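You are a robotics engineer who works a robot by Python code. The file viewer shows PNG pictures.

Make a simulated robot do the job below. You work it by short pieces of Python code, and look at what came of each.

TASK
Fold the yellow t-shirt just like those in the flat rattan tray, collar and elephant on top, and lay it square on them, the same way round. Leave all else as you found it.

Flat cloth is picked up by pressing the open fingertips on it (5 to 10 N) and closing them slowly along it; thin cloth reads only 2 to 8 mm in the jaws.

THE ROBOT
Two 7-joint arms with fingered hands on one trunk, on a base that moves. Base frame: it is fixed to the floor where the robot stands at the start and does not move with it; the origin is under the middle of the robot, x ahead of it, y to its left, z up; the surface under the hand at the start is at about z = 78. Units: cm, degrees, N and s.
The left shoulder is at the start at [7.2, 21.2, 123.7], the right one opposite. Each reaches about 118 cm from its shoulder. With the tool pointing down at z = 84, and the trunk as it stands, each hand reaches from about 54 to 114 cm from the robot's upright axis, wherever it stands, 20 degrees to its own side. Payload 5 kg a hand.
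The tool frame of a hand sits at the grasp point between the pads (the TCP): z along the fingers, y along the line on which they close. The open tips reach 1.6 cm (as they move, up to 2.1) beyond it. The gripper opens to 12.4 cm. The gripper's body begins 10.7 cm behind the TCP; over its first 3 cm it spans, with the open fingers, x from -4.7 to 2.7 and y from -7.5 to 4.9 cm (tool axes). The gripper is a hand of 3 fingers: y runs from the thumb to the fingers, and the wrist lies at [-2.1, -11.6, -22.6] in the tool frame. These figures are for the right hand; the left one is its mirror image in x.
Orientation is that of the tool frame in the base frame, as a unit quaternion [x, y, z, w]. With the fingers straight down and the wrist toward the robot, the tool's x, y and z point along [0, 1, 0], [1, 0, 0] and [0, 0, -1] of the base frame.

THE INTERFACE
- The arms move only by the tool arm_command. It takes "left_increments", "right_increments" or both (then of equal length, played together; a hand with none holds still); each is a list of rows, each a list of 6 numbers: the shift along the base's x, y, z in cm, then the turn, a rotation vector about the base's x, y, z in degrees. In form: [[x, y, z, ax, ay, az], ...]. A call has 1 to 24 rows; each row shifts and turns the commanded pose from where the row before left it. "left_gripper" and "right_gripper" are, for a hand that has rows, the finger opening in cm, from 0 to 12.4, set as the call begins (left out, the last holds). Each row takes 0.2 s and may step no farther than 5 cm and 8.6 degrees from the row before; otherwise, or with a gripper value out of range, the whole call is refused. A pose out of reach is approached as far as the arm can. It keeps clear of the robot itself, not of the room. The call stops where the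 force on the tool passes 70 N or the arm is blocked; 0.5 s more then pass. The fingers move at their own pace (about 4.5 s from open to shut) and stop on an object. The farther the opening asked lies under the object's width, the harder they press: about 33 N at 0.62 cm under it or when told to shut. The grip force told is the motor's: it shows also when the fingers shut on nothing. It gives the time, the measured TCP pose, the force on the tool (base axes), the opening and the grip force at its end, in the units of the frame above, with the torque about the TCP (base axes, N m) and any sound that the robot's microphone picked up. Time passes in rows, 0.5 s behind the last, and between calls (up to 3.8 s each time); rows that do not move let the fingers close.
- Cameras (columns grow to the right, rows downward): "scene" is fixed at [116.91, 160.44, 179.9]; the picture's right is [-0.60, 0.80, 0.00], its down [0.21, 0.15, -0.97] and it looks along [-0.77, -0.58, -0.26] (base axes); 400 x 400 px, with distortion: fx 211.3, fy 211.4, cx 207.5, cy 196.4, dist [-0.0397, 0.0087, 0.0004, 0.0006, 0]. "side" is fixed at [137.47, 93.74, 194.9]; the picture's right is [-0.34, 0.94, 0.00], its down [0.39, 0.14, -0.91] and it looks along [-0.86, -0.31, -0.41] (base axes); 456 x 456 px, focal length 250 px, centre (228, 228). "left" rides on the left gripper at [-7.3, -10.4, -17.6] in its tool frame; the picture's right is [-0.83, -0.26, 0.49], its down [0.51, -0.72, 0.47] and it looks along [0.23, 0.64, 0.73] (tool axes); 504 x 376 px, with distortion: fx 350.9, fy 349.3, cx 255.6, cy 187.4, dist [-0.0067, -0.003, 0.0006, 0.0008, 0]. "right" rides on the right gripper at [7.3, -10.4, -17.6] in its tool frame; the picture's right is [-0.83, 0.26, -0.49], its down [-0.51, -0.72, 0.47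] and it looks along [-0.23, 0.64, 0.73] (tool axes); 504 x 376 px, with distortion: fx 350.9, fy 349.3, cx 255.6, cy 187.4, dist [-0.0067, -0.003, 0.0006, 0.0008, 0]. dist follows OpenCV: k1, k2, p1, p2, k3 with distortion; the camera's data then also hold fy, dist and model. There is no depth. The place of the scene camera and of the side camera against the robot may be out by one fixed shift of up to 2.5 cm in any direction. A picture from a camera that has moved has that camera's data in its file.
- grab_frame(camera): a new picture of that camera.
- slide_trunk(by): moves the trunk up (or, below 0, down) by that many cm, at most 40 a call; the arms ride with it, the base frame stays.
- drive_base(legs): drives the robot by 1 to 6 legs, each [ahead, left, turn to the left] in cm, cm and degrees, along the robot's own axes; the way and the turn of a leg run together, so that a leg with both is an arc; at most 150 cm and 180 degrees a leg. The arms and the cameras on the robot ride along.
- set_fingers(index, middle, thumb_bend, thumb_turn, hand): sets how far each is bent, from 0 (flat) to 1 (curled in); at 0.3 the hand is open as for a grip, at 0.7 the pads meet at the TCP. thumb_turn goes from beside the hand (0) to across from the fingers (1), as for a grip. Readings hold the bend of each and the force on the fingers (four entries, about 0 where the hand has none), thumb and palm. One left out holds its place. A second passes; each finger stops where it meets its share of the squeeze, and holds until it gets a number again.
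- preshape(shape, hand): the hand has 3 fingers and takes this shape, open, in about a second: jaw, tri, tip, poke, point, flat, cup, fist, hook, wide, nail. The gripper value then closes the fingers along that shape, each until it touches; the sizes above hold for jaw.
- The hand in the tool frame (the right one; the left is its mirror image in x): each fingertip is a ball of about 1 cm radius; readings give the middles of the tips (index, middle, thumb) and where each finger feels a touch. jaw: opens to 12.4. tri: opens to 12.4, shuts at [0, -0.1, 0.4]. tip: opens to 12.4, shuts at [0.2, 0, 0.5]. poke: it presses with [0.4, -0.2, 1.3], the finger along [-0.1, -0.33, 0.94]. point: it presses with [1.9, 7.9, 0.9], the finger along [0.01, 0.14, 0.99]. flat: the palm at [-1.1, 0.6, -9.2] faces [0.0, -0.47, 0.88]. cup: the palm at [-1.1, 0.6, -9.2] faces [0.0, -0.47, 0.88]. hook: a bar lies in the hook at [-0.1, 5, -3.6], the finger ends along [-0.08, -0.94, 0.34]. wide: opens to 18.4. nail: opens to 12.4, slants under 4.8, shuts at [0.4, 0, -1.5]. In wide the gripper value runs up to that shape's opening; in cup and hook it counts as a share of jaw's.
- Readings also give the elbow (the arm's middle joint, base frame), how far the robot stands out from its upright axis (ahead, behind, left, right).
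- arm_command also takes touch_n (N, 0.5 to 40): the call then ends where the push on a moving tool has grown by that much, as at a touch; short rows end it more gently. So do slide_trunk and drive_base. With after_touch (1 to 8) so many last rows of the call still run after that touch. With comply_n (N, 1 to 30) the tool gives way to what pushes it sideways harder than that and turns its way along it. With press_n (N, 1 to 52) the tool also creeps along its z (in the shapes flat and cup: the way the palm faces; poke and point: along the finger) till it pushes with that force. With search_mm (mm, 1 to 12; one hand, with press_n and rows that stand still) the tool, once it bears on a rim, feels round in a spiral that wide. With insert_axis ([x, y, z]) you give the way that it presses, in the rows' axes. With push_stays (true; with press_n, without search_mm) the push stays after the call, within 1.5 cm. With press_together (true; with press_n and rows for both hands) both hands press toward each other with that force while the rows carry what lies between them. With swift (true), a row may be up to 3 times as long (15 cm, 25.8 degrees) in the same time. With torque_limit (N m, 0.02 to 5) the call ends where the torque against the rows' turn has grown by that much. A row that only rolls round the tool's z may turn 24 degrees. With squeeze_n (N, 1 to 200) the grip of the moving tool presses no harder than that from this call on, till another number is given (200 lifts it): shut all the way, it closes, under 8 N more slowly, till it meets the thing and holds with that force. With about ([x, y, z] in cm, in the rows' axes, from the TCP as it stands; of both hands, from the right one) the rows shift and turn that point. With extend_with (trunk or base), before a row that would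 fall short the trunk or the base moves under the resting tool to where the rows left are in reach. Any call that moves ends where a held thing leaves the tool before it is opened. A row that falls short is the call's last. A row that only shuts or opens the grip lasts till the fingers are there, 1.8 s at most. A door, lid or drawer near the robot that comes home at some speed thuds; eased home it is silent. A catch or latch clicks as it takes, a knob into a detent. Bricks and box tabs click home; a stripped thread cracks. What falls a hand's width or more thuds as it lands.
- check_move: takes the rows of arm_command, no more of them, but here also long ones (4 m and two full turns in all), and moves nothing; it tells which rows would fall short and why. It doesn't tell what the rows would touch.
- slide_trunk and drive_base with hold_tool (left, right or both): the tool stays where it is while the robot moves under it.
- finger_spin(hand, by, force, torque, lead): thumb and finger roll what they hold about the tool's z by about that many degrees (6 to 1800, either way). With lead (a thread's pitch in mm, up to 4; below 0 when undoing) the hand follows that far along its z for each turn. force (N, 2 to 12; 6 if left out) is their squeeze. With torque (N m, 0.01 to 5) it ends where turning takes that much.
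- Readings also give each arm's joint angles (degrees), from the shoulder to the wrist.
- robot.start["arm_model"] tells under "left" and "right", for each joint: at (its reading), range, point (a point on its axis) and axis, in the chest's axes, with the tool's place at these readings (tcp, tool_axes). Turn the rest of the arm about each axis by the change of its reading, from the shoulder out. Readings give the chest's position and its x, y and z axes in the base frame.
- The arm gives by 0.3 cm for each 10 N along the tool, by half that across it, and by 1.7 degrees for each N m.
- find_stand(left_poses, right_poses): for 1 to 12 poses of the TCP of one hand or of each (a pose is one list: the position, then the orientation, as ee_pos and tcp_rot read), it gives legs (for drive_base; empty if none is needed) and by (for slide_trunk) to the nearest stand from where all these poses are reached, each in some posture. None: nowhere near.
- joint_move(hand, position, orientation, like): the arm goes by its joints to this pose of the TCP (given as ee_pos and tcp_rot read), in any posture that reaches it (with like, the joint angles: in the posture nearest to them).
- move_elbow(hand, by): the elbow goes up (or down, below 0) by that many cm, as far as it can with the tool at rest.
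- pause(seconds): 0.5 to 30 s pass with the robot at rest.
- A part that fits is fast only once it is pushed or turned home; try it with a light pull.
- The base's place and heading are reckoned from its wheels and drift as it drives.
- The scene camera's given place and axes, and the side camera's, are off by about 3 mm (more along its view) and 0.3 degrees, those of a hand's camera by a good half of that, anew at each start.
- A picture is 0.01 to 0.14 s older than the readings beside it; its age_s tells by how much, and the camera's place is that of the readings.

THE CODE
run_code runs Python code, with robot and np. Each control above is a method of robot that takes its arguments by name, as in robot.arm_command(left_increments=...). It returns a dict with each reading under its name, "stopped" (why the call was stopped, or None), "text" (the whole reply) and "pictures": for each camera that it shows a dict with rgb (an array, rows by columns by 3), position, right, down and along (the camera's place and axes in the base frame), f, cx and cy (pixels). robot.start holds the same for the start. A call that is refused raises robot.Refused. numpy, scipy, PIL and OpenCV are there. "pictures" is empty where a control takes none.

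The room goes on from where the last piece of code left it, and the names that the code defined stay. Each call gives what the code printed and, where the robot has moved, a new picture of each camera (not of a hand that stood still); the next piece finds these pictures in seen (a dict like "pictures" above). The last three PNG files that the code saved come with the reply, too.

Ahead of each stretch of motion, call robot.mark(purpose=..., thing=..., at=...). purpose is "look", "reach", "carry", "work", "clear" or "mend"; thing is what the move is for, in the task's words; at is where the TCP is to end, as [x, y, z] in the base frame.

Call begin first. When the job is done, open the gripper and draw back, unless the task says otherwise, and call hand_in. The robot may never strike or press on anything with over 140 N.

Request:
begin()

```text
The code runs in /workdir/runs/start0.
time_s: 0.0
left_ee_pos: [62.71, 31.0, 99.07]
left_tcp_rot: [0.707, 0.707, 0.003, -0.003]
left_force: [0.0, 0.0, 0.0]
left_torque: [0.0, 0.0, 0.0]
left_finger_gap: 12.38
left_grasp_force: 0.0
left_shape: jaw
left_bend: [0.3, 0.3, 0.3, 0.97]
left_finger forces: [0.1, 0.0, 0.0, 0.0, 0.1, 0.0]
left_fingertips: [[-0.83, 7.07, 0.37], [1.55, 7.19, 0.42], [-0.05, -7.12, 0.21]]
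left_joint angles: [52.2, 49.1, -11.1, 130.0, 43.4, -98.5, 35.7]
left_elbow: [23.8, 56.91, 96.28]
right_ee_pos: [65.64, -22.51, 99.05]
right_tcp_rot: [0.707, 0.707, 0.0, -0.004]
right_force: [0.0, 0.0, 0.0]
right_torque: [0.0, 0.0, 0.0]
right_finger_gap: 12.37
right_grasp_force: 0.0
right_shape: jaw
right_bend: [0.3, 0.3, 0.3, 0.97]
right_finger forces: [0.1, 0.1, 0.0, 0.1, 0.1, 0.0]
right_fingertips: [[0.85, 7.09, 0.34], [-1.61, 7.18, 0.45], [-0.03, -7.16, 0.16]]
right_joint angles: [66.7, 47.9, -30.9, 127.7, 42.0, -97.9, 47.3]
right_elbow: [30.81, -55.4, 99.8]
trunk travel left (down, up): [-43.1, 13.2]
robot x, y, heading: [0.04, 0.03, 0.2]
stands out: [75.0, 26.0, 66.0, 65.0]
chest position: [5.49, 0.02, 124.62]
chest axes: [[0.8882, 0.0, -0.4595], [0.0, 1.0, 0.0], [0.4595, 0.0, 0.8882]]
at 0 s; pictures: scene, right, left, side
```

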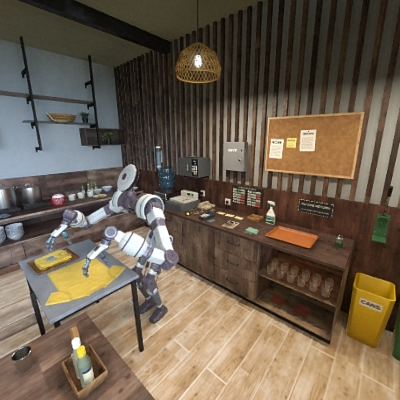

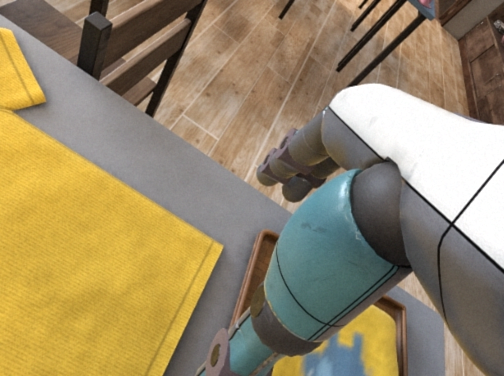

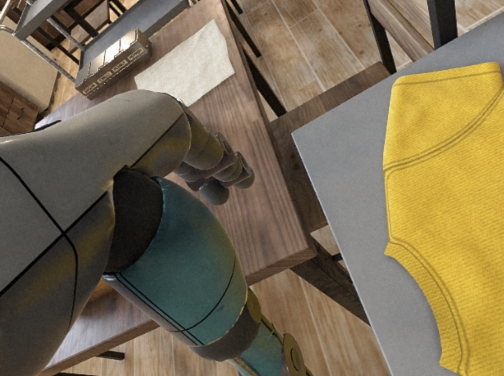

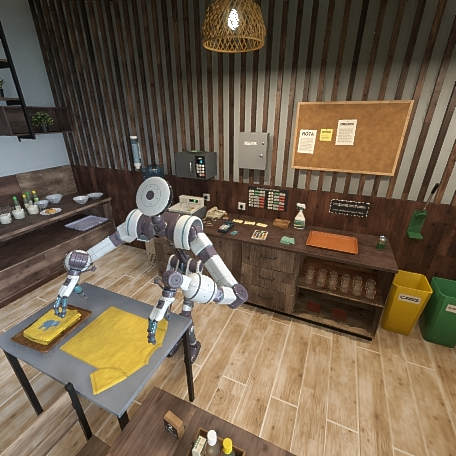

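```python
from PIL import Image
import cv2
P=robot.start['pictures']
print(robot.start.keys())
for k,v in P.items(): print(k,{a:(b if a!='rgb' else b.shape) for a,b in v.items()})
def crop(im,box,s,name):
    i=Image.fromarray(im).crop(box); i=i.resize((i.width*s,i.height*s),Image.LANCZOS); i.save(name)
crop(P['side']['rgb'],(0,260,210,430),5,'a.png')
crop(P['scene']['rgb'],(10,220,160,340),7,'b.png')
crop(P['right']['rgb'],(0,0,504,376),2,'c.png')
```

```text
dict_keys(['stopped', 'text', 'time_s', 'left_ee_pos', 'left_tcp_rot', 'left_force', 'left_torque', 'left_finger_gap', 'left_grasp_force', 'left_shape', 'left_bend', 'left_finger forces', 'left_fingertips', 'left_joint angles', 'left_elbow', 'right_ee_pos', 'right_tcp_rot', 'right_force', 'right_torque', 'right_finger_gap', 'right_grasp_force', 'right_shape', 'right_bend', 'right_finger forces', 'right_fingertips', 'right_joint angles', 'right_elbow', 'trunk travel left (down, up)', 'robot x, y, heading', 'stands out', 'chest position', 'chest axes', 'pictures', 'arm_model'])
scene {'position': array([116.91, 160.44, 179.9 ]), 'right': array([-0.5981,  0.8015,  0.    ]), 'down': array([ 0.207 ,  0.1545, -0.9661]), 'along': array([-0.7742, -0.5778, -0.2583]), 'f': 211.3, 'cx': 207.5, 'cy': 196.4, 'fy': 211.4, 'dist': array([-0.0397,  0.0087,  0.0004,  0.0006,  0.    ]), 'model': 'radial', 'age_s': 0.071, 'rgb': (400, 400, 3)}
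right {'position': array([ 55.36, -15.22, 116.8 ]), 'right': array([ 0.2652, -0.8318,  0.4876]), 'down': array([-0.723 , -0.5061, -0.4703]), 'along': array([ 0.6379, -0.2278, -0.7356]), 'f': 350.9, 'cx': 255.6, 'cy': 187.4, 'fy': 349.3, 'dist': array([-0.0067, -0.003 ,  0.0006,  0.0008,  0.    ]), 'model': 'radial', 'age_s': 0.034, 'rgb': (376, 504, 3)}
left {'position': array([ 52.28,  23.59, 116.59]), 'right': array([-0.2603, -0.8263, -0.4995]), 'down': array([-0.722 ,  0.5101, -0.4675]), 'along': array([ 0.641 ,  0.2389, -0.7294]), 'f': 350.9, 'cx': 255.6, 'cy': 187.4, 'fy': 349.3, 'dist': array([-0.0067, -0.003 ,  0.0006,  0.0008,  0.    ]), 'model': 'radial', 'age_s': 0.029, 'rgb': (376, 504, 3)}
side {'position': array([137.47,  93.74, 194.9 ]), 'right': array([-0.3422,  0.9396,  0.    ]), 'down': array([ 0.3872,  0.141 , -0.9111]), 'along': array([-0.8561, -0.3118, -0.4121]), 'f': 249.6, 'cx': 228.0, 'cy': 228.0, 'age_s': 0.12, 'rgb': (456, 456, 3)}
at 0 s; pictures: a.png, b.png, c.png
```

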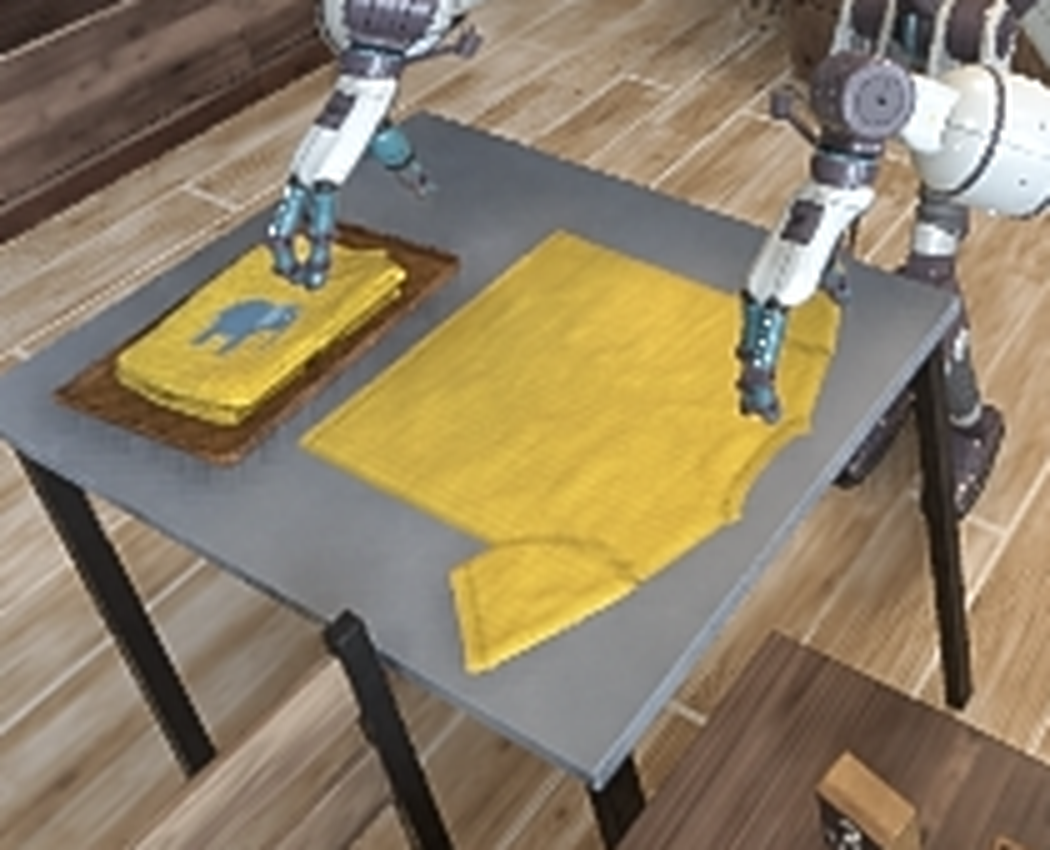

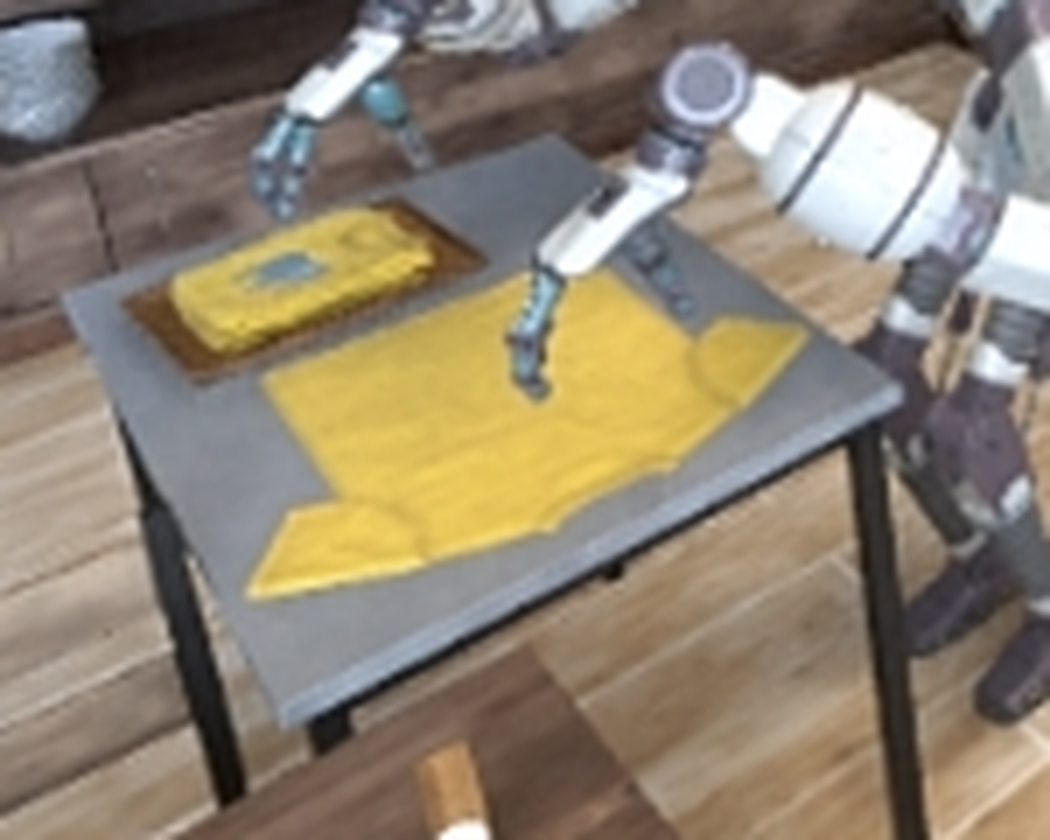

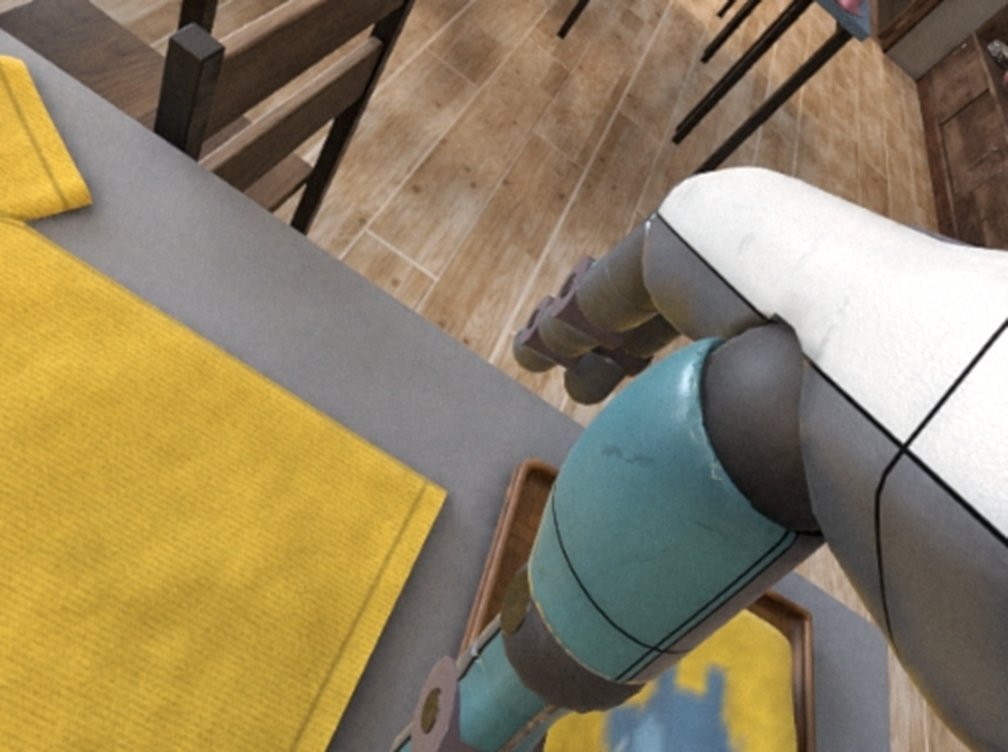

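```python
def proj(c,pts):
    pts=np.asarray(pts,float); d=pts-c['position']
    x=d@c['right']; y=d@c['down']; z=d@c['along']
    z=np.where(z<1e-3,np.nan,z)
    x=x/z;y=y/z
    if 'dist' in c:
        k1,k2,p1,p2,k3=c['dist']; r2=x*x+y*y; f=1+k1*r2+k2*r2*r2+k3*r2**3
        x,y=x*f+2*p1*x*y+p2*(r2+2*x*x), y*f+p1*(r2+2*y*y)+2*p2*x*y
        x=np.where(r2>3,np.nan,x)
    return np.stack([c['cx']+c['f']*x,c['cy']+c.get('fy',c['f'])*y],-1)
def ray(c,u,v):
    K=np.array([[c['f'],0,c['cx']],[0,c.get('fy',c['f']),c['cy']],[0,0,1.]])
    p=cv2.undistortPoints(np.array([[[u,v]]],float),K,np.array(c.get('dist',np.zeros(5)),float))[0,0]
    d=p[0]*c['right']+p[1]*c['down']+c['along']; return d/np.linalg.norm(d)
def hit(c,u,v,z=78):
    d=ray(c,u,v); return c['position']+d*(z-c['position'][2])/d[2]
def tri(obs):
    A=np.zeros((3,3));b=np.zeros(3)
    for c,u,v in obs:
        d=ray(c,u,v);M=np.eye(3)-np.outer(d,d);A+=M;b+=M@c['position']
    p=np.linalg.solve(A,b)
    return p,[np.round(proj(c,p)-[u,v],1) for c,u,v in obs]
from PIL import ImageDraw
def ortho(c,z=78,xr=(20,115),yr=(-60,55),s=9,name=None,grid=True,step=10):
    # image up = +x, left = +y
    xs=np.arange(xr[1],xr[0],-1/s); ys=np.arange(yr[1],yr[0],-1/s)
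    X,Y=np.meshgrid(xs,ys,indexing='ij')
    uv=proj(c,np.stack([X,Y,np.full_like(X,z)],-1)); uv=np.nan_to_num(uv,nan=-10).astype(np.float32)
    im=cv2.remap(c['rgb'],uv[...,0],uv[...,1],cv2.INTER_CUBIC)
    I=Image.fromarray(im)
    if grid:
        d=ImageDraw.Draw(I,'RGBA')
        for x in range(int(np.ceil(xr[0]/step))*step,int(xr[1])+1,step):
            d.line([(0,(xr[1]-x)*s),(I.width,(xr[1]-x)*s)],fill=(255,255,255,90)); d.text((2,(xr[1]-x)*s),str(x),fill=(255,0,0,255))
        for y in range(int(np.ceil(yr[0]/step))*step,int(yr[1])+1,step):
            d.line([((yr[1]-y)*s,0),((yr[1]-y)*s,I.height)],fill=(255,255,255,90)); d.text(((yr[1]-y)*s+2,2),str(y),fill=(255,0,0,255))
    if name: I.save(name)
    return I
ortho(P['side'],name='a.png');ortho(P['scene'],name='b.png')
a=np.array(ortho(P['left']));b=np.array(ortho(P['right']))
m=(np.arange(a.shape[1])<(55-10)*9)[None,:,None]
Image.fromarray(np.where(m,a,b)).save('c.png')
```

```text
at 0 s; pictures: a.png, b.png, c.png
```

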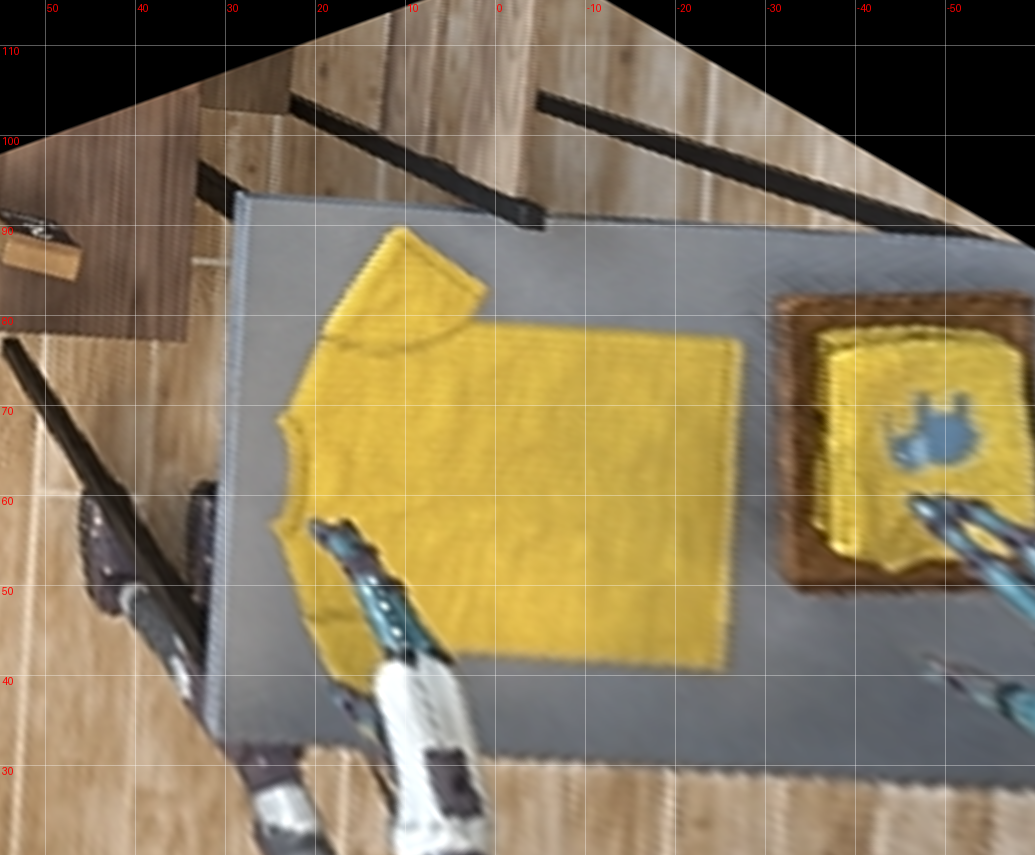

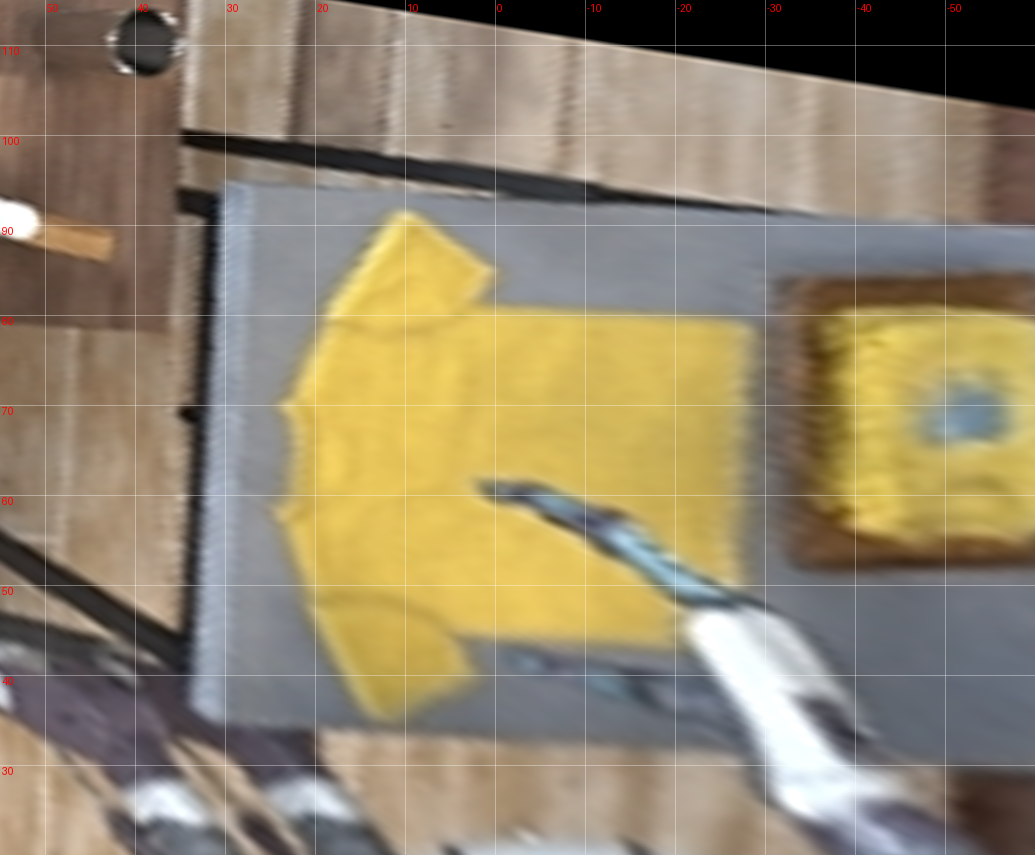

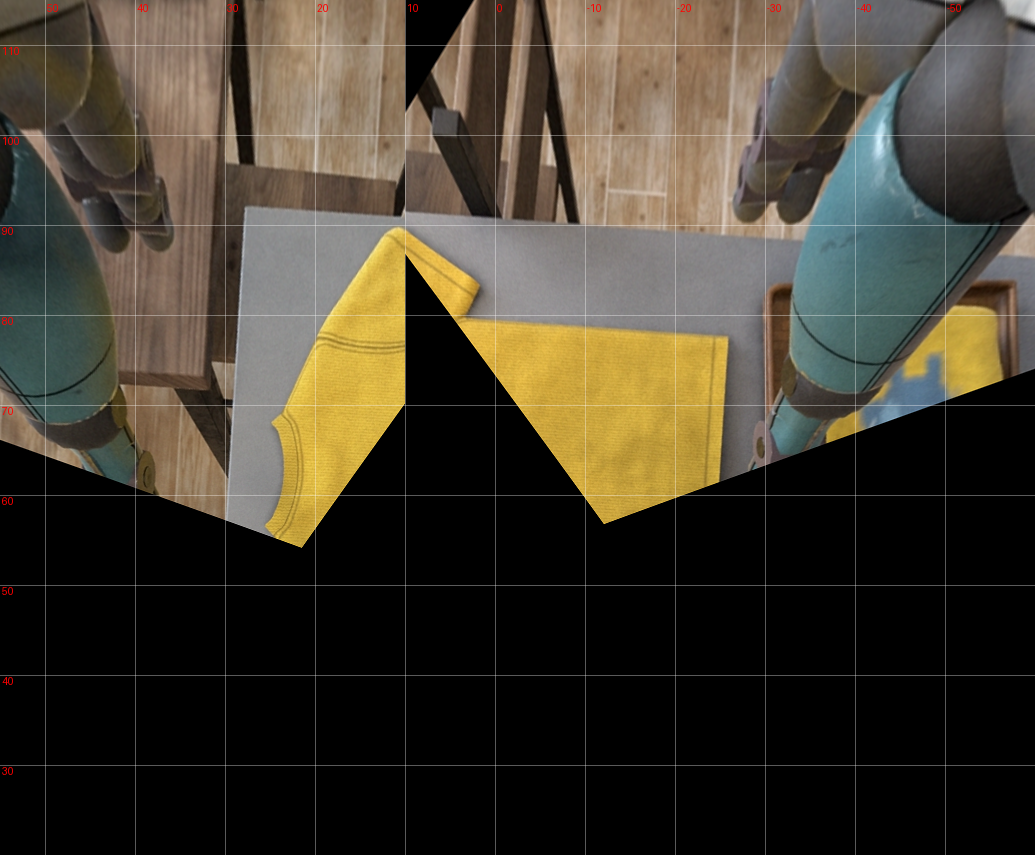

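```python
def avg(cam,n=8):
    fr=[robot.grab_frame(camera=cam) for i in range(n)]
    c=dict(fr[0]['pictures'][cam]) if 'pictures' in fr[0] else dict(fr[0])
    ims=[(f['pictures'][cam] if 'pictures' in f else f)['rgb'].astype(float) for f in fr]
    c['rgb']=np.clip(np.mean(ims,0)+.5,0,255).astype(np.uint8); return c
S0=avg('side');C0=avg('scene');R0=avg('right',4);L0=avg('left',4)
crop(S0['rgb'],(0,290,100,360),11,'a.png')
crop(C0['rgb'],(20,240,90,280),15,'b.png')
a=ortho(S0,z=82,xr=(45,95),yr=(-65,-20),s=12);b=ortho(C0,z=82,xr=(45,95),yr=(-65,-20),s=12)
Image.fromarray(np.hstack([np.array(a),np.array(b)])).save('c.png')
print(robot.start['arm_model'])
```

```text
{'left': {'at': [52.2, 49.11, -11.13, 130.02, 43.42, -98.51, 35.72], 'range': [[-66.0, 170.0], [-23.0, 147.0], [-147.0, 147.0], [2.0, 144.0], [-164.0, 164.0], [-115.0, 115.0], [-172.0, 172.0]], 'point': [[2.0, 12.79, 0.0], [2.0, 21.17, 0.0], [9.42, 32.02, -5.76], [29.32, 56.88, -16.73], [35.45, 50.44, -5.18], [41.94, 32.93, 18.34], [46.9, 32.97, 15.96]], 'axis': [[0.0, -1.0, 0.0], [0.6129, 0.0, 0.7901], [-0.5172, -0.756, 0.4012], [0.4678, -0.6423, -0.6071], [-0.2162, 0.5829, -0.7833], [-0.2492, -0.8086, -0.533], [-0.9016, -0.0072, 0.4325]], 'slides': [False, False, False, False, False, False, False], 'tcp': [62.6, 31.0, 3.62], 'tool_axes': [[-0.0042, 1.0, 0.0081], [0.888, 0.0, 0.4598], [0.4598, 0.0091, -0.888]]}, 'right': {'at': [66.74, 47.91, -30.85, 127.71, 41.97, -97.9, 47.33], 'range': [[-66.0, 170.0], [-23.0, 147.0], [-147.0, 147.0], [2.0, 144.0], [-164.0, 164.0], [-115.0, 115.0], [-172.0, 172.0]], 'point': [[2.0, -12.8, 0.0], [2.0, -21.17, 0.0], [10.84, -31.82, -3.8], [33.93, -55.44, -10.37], [39.57, -46.54, -0.29], [44.62, -24.74, 19.73], [49.57, -24.72, 17.33]], 'axis': [[0.0, -1.0, 0.0], [-0.3949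, 0.0, -0.9187], [0.6158, -0.7421, -0.2647], [-0.3828, -0.5754, 0.7227], [0.1681, 0.7258, 0.667], [0.3229, -0.6799, 0.6584], [0.8994, 0.0039, -0.4371]], 'slides': [False, False, False, False, False, False, False], 'tcp': [65.19, -22.5, 4.94], 'tool_axes': [[-0.0022, 1.0, 0.0043], [0.8904, 0.0001, 0.4553], [0.4553, 0.0048, -0.8903]]}}
at 0 s; pictures: a.png, b.png, c.png
```

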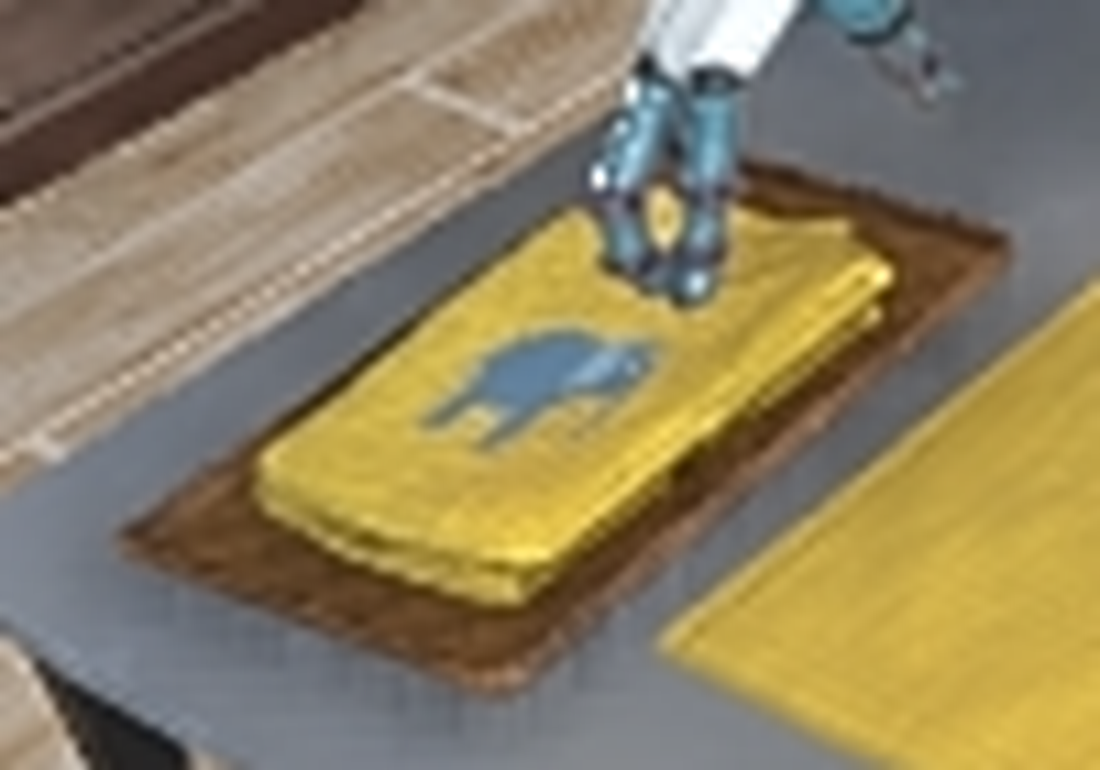

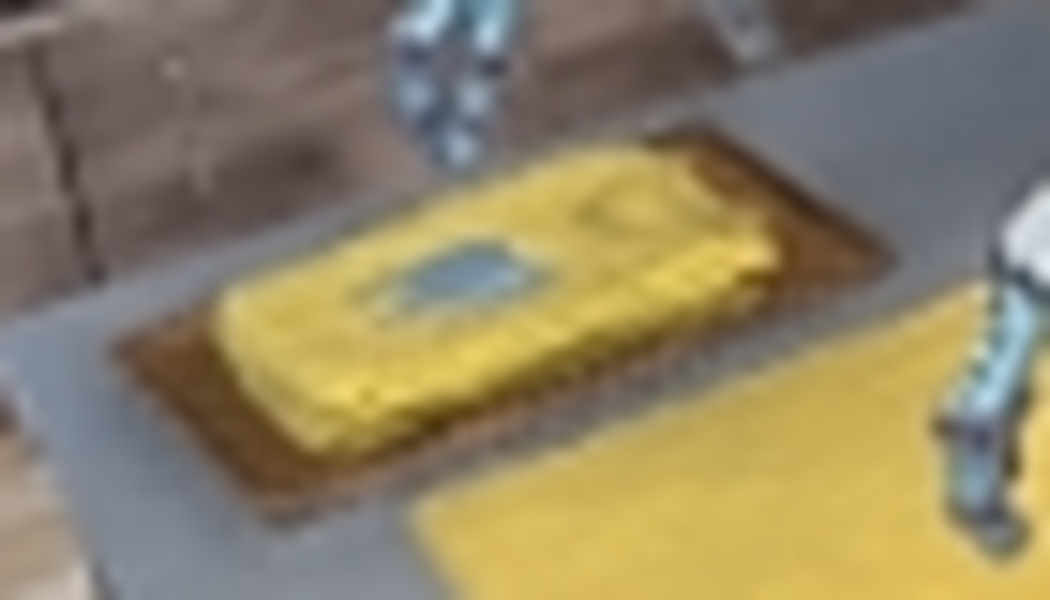

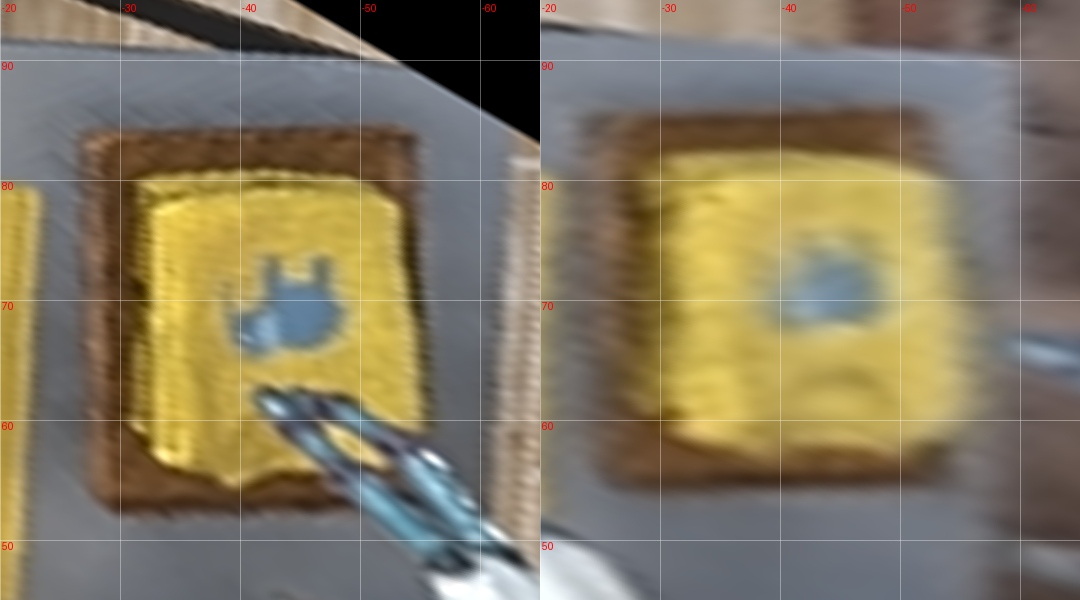

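```python
from scipy.spatial.transform import Rotation as Rot, Slerp
RB=Rot.from_matrix(np.array([[0,1,0],[1,0,0],[0,0,-1.]]).T)
def ori(yaw=0,tilt=0,roll=0):
    # tilt>0: fingers point forward (along the hand's heading); roll>0: fingers point to the heading's left
    return Rot.from_euler('z',yaw,degrees=True)*Rot.from_euler('x',roll,degrees=True)*Rot.from_euler('y',-tilt,degrees=True)*RB
st=robot.start
cur={h:(np.array(st[h+'_ee_pos']),Rot.from_quat(st[h+'_tcp_rot'])) for h in('left','right')}
def longrows(h,poses):
    p,r=cur[h];rows=[]
    for q,s in poses:
        q=np.array(q,float);rows.append([*(q-p),*np.degrees((s*r.inv()).as_rotvec())]);p,r=q,s
    return [list(map(float,x)) for x in rows]
def chk(L=None,R=None):
    kw={}
    if L: kw['left_increments']=longrows('left',L)
    if R: kw['right_increments']=longrows('right',R)
    return robot.check_move(**kw)
r=chk(L=[((86,7,80),ori(-4)),((72,8,92),ori(-4,10)),((58,9,81),ori(-4,30))],R=[((76,-23,80),ori(-4)),((70,-23,87),ori(-4,10)),((62,-22,81),ori(-4,30))])
print(r)
for dx in (0,10,15,20):
    r=chk(L=[((39+dx,10,80),ori(-4)),((52+dx,9,92),ori(-4,-10)),((66+dx,8,81),ori(-4,-30))],R=[((43+dx,-21,80),ori(-4)),((50+dx,-22,87),ori(-4,-10)),((57+dx,-22,81),ori(-4,-30))])
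    print(dx,r['text'])
```

```text
{'stopped': None, 'text': 'every row is in reach\nleft fingertips at the last pose, as now bent (base frame): [[64.3, 7.7, 84.2], [64.6, 10.1, 84.2], [51.9, 9.4, 77.2]]\nright fingertips at the last pose, as now bent (base frame): [[68.4, -21.5, 84.2], [68.3, -24.0, 84.2], [55.9, -21.6, 77.2]]', 'every row is in reach': '', 'left fingertips at the last pose, as now bent (base frame)': [[64.3, 7.7, 84.2], [64.6, 10.1, 84.2], [51.9, 9.4, 77.2]], 'right fingertips at the last pose, as now bent (base frame)': [[68.4, -21.5, 84.2], [68.3, -24.0, 84.2], [55.9, -21.6, 77.2]], 'pictures': {}}
0 left hand would fall short: row 1, 2 (row 1: joint 4 at its end (1 is at the shoulder); short by 20.9 cm and 2.0 degrees; another posture of the arm reaches the last pose; with extend_with the robot looks for a place from which the rows are in reach)
right hand would fall short: row 1, 2 (row 1: joint 4 at its end (1 is at the shoulder); short by 10.9 cm and 2.0 degrees; another posture of the arm reaches the last pose; with extend_with the robot looks for a place from which the rows are in reach)
left fingertips at the last pose, as now bent (base frame): [[71.9, 6.7, 77.1], [72.1, 9.2, 77.0], [59.7, 8.4, 84.4]]
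right fingertips at the last pose, as now bent (base frame): [[63.0, -21.5, 77.1], [62.9, -24.0, 77.0], [50.7, -21.5, 84.4]]
10 every row is in reach
left fingertips at the last pose, as now bent (base frame): [[81.9, 6.7, 77.1], [82.1, 9.2, 77.0], [69.7, 8.4, 84.4]]
right fingertips at the last pose, as now bent (base frame): [[73.0, -21.5, 77.1], [72.9, -24.0, 77.0], [60.7, -21.5, 84.4]]
15 every row is in reach
left fingertips at the last pose, as now bent (base frame): [[86.9, 6.7, 77.1], [87.1, 9.2, 77.0], [74.7, 8.4, 84.4]]
right fingertips at the last pose, as now bent (base frame): [[78.0, -21.5, 77.1], [77.9, -24.0, 77.0], [65.7, -21.5, 84.4]]
20 every row is in reach
left fingertips at the last pose, as now bent (base frame): [[91.9, 6.7, 77.1], [92.1, 9.2, 77.0], [79.7, 8.4, 84.4]]
right fingertips at the last pose, as now bent (base frame): [[83.0, -21.5, 77.1], [82.9, -24.0, 77.0], [70.7, -21.5, 84.4]]
at 0 s; pictures: scene, side
```

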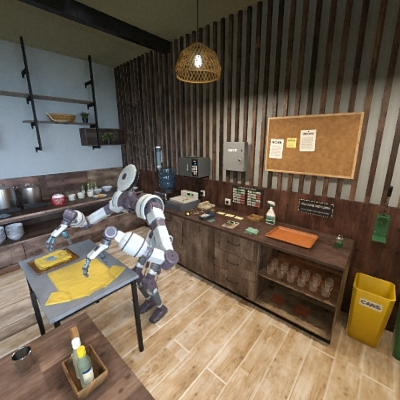

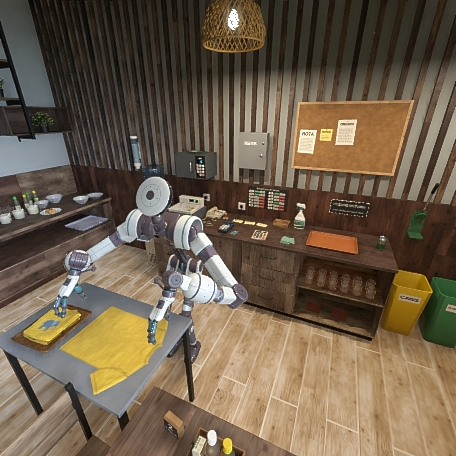

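```python
print('counter foot',hit(S0,372,340,0),hit(S0,240,310,0),hit(C0,330,345,0),hit(C0,215,283,0))
def cropg(im,box,s,name=None,step=10):
    i=Image.fromarray(im).crop(box); i=i.resize((i.width*s,i.height*s),Image.BICUBIC)
    d=ImageDraw.Draw(i,'RGBA')
    for u in range(int(np.ceil(box[0]/step))*step,box[2],step):
        X=(u-box[0]+.5)*s; d.line([(X,0),(X,i.height)],fill=(255,255,255,60)); d.text((X+1,0),str(u),fill=(255,0,0,255))
    for v in range(int(np.ceil(box[1]/step))*step,box[3],step):
        Y=(v-box[1]+.5)*s; d.line([(0,Y),(i.width,Y)],fill=(255,255,255,60)); d.text((0,Y+1),str(v),fill=(255,0,0,255))
    if name:i.save(name)
    return i
cropg(L0['rgb'],(374,30,504,200),6,'a.png')
cropg(R0['rgb'],(0,0,130,140),6,'b.png')
cropg(R0['rgb'],(200,220,460,376),4,'c.png')
```

```text
counter foot [-7.14024553e+01  1.63432129e+02  2.84217094e-14] [-6.67246378e+01  3.33854634e+01 -2.84217094e-14] [-67.6914177  162.46600754   0.        ] [-77.71688292  27.36601775   0.        ]
at 0 s; pictures: a.png, b.png, c.png
```

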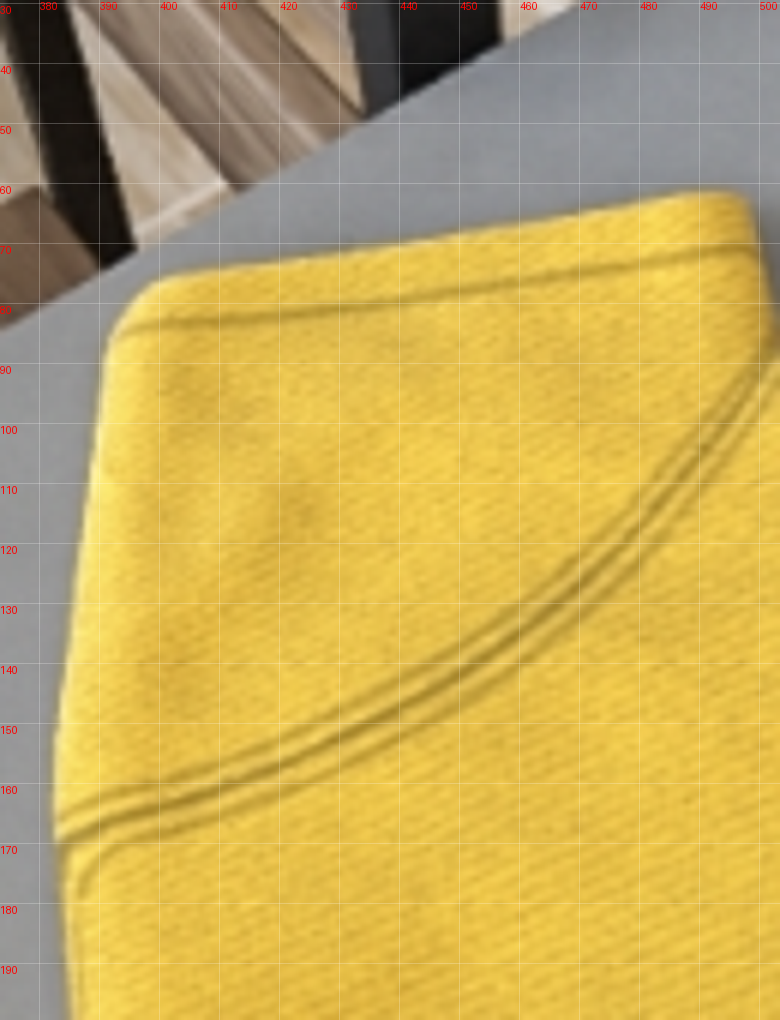

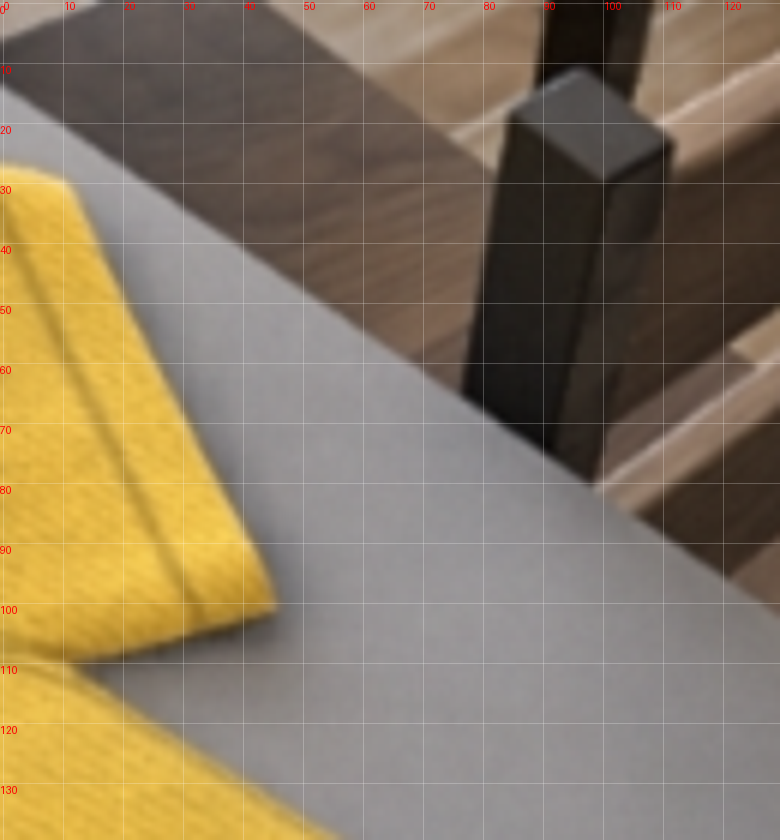

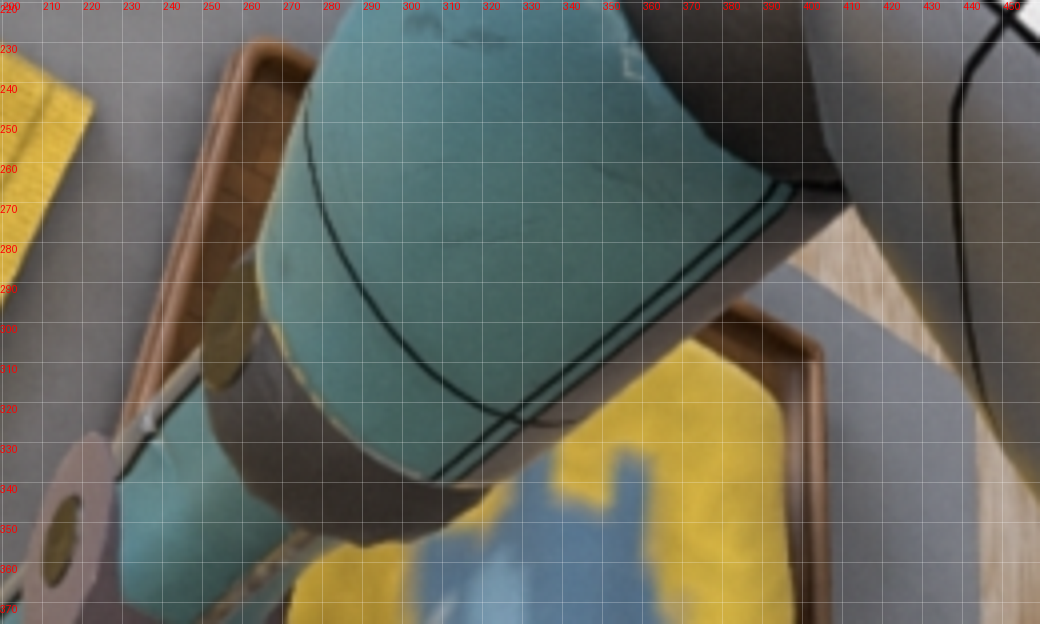

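```python
print(tri([(L0,496,62),(R0,44,96)]));print(tri([(L0,400,76),(R0,10,29)]))
print('chair post',tri([(R0,98,20),(S0,68.7,384.5)]))
cropg(S0['rgb'],(0,275,110,375),9,'a.png');cropg(S0['rgb'],(80,300,200,425),8,'b.png');cropg(C0['rgb'],(15,235,145,330),8,'c.png')
```

```text
(array([83.0536293 ,  1.92140204, 78.60220495]), [array([-1.6, -2.1]), array([-1.3,  2.4])])
(array([89.55324464, 10.75951773, 78.61589432]), [array([-0.9, -1.4]), array([-0.8,  1.7])])
chair post (array([93.27681278,  1.82723722, 84.97207647]), [array([ 0.8, -0.1]), array([ 0.2, -0. ])])
at 0 s; pictures: a.png, b.png, c.png
```

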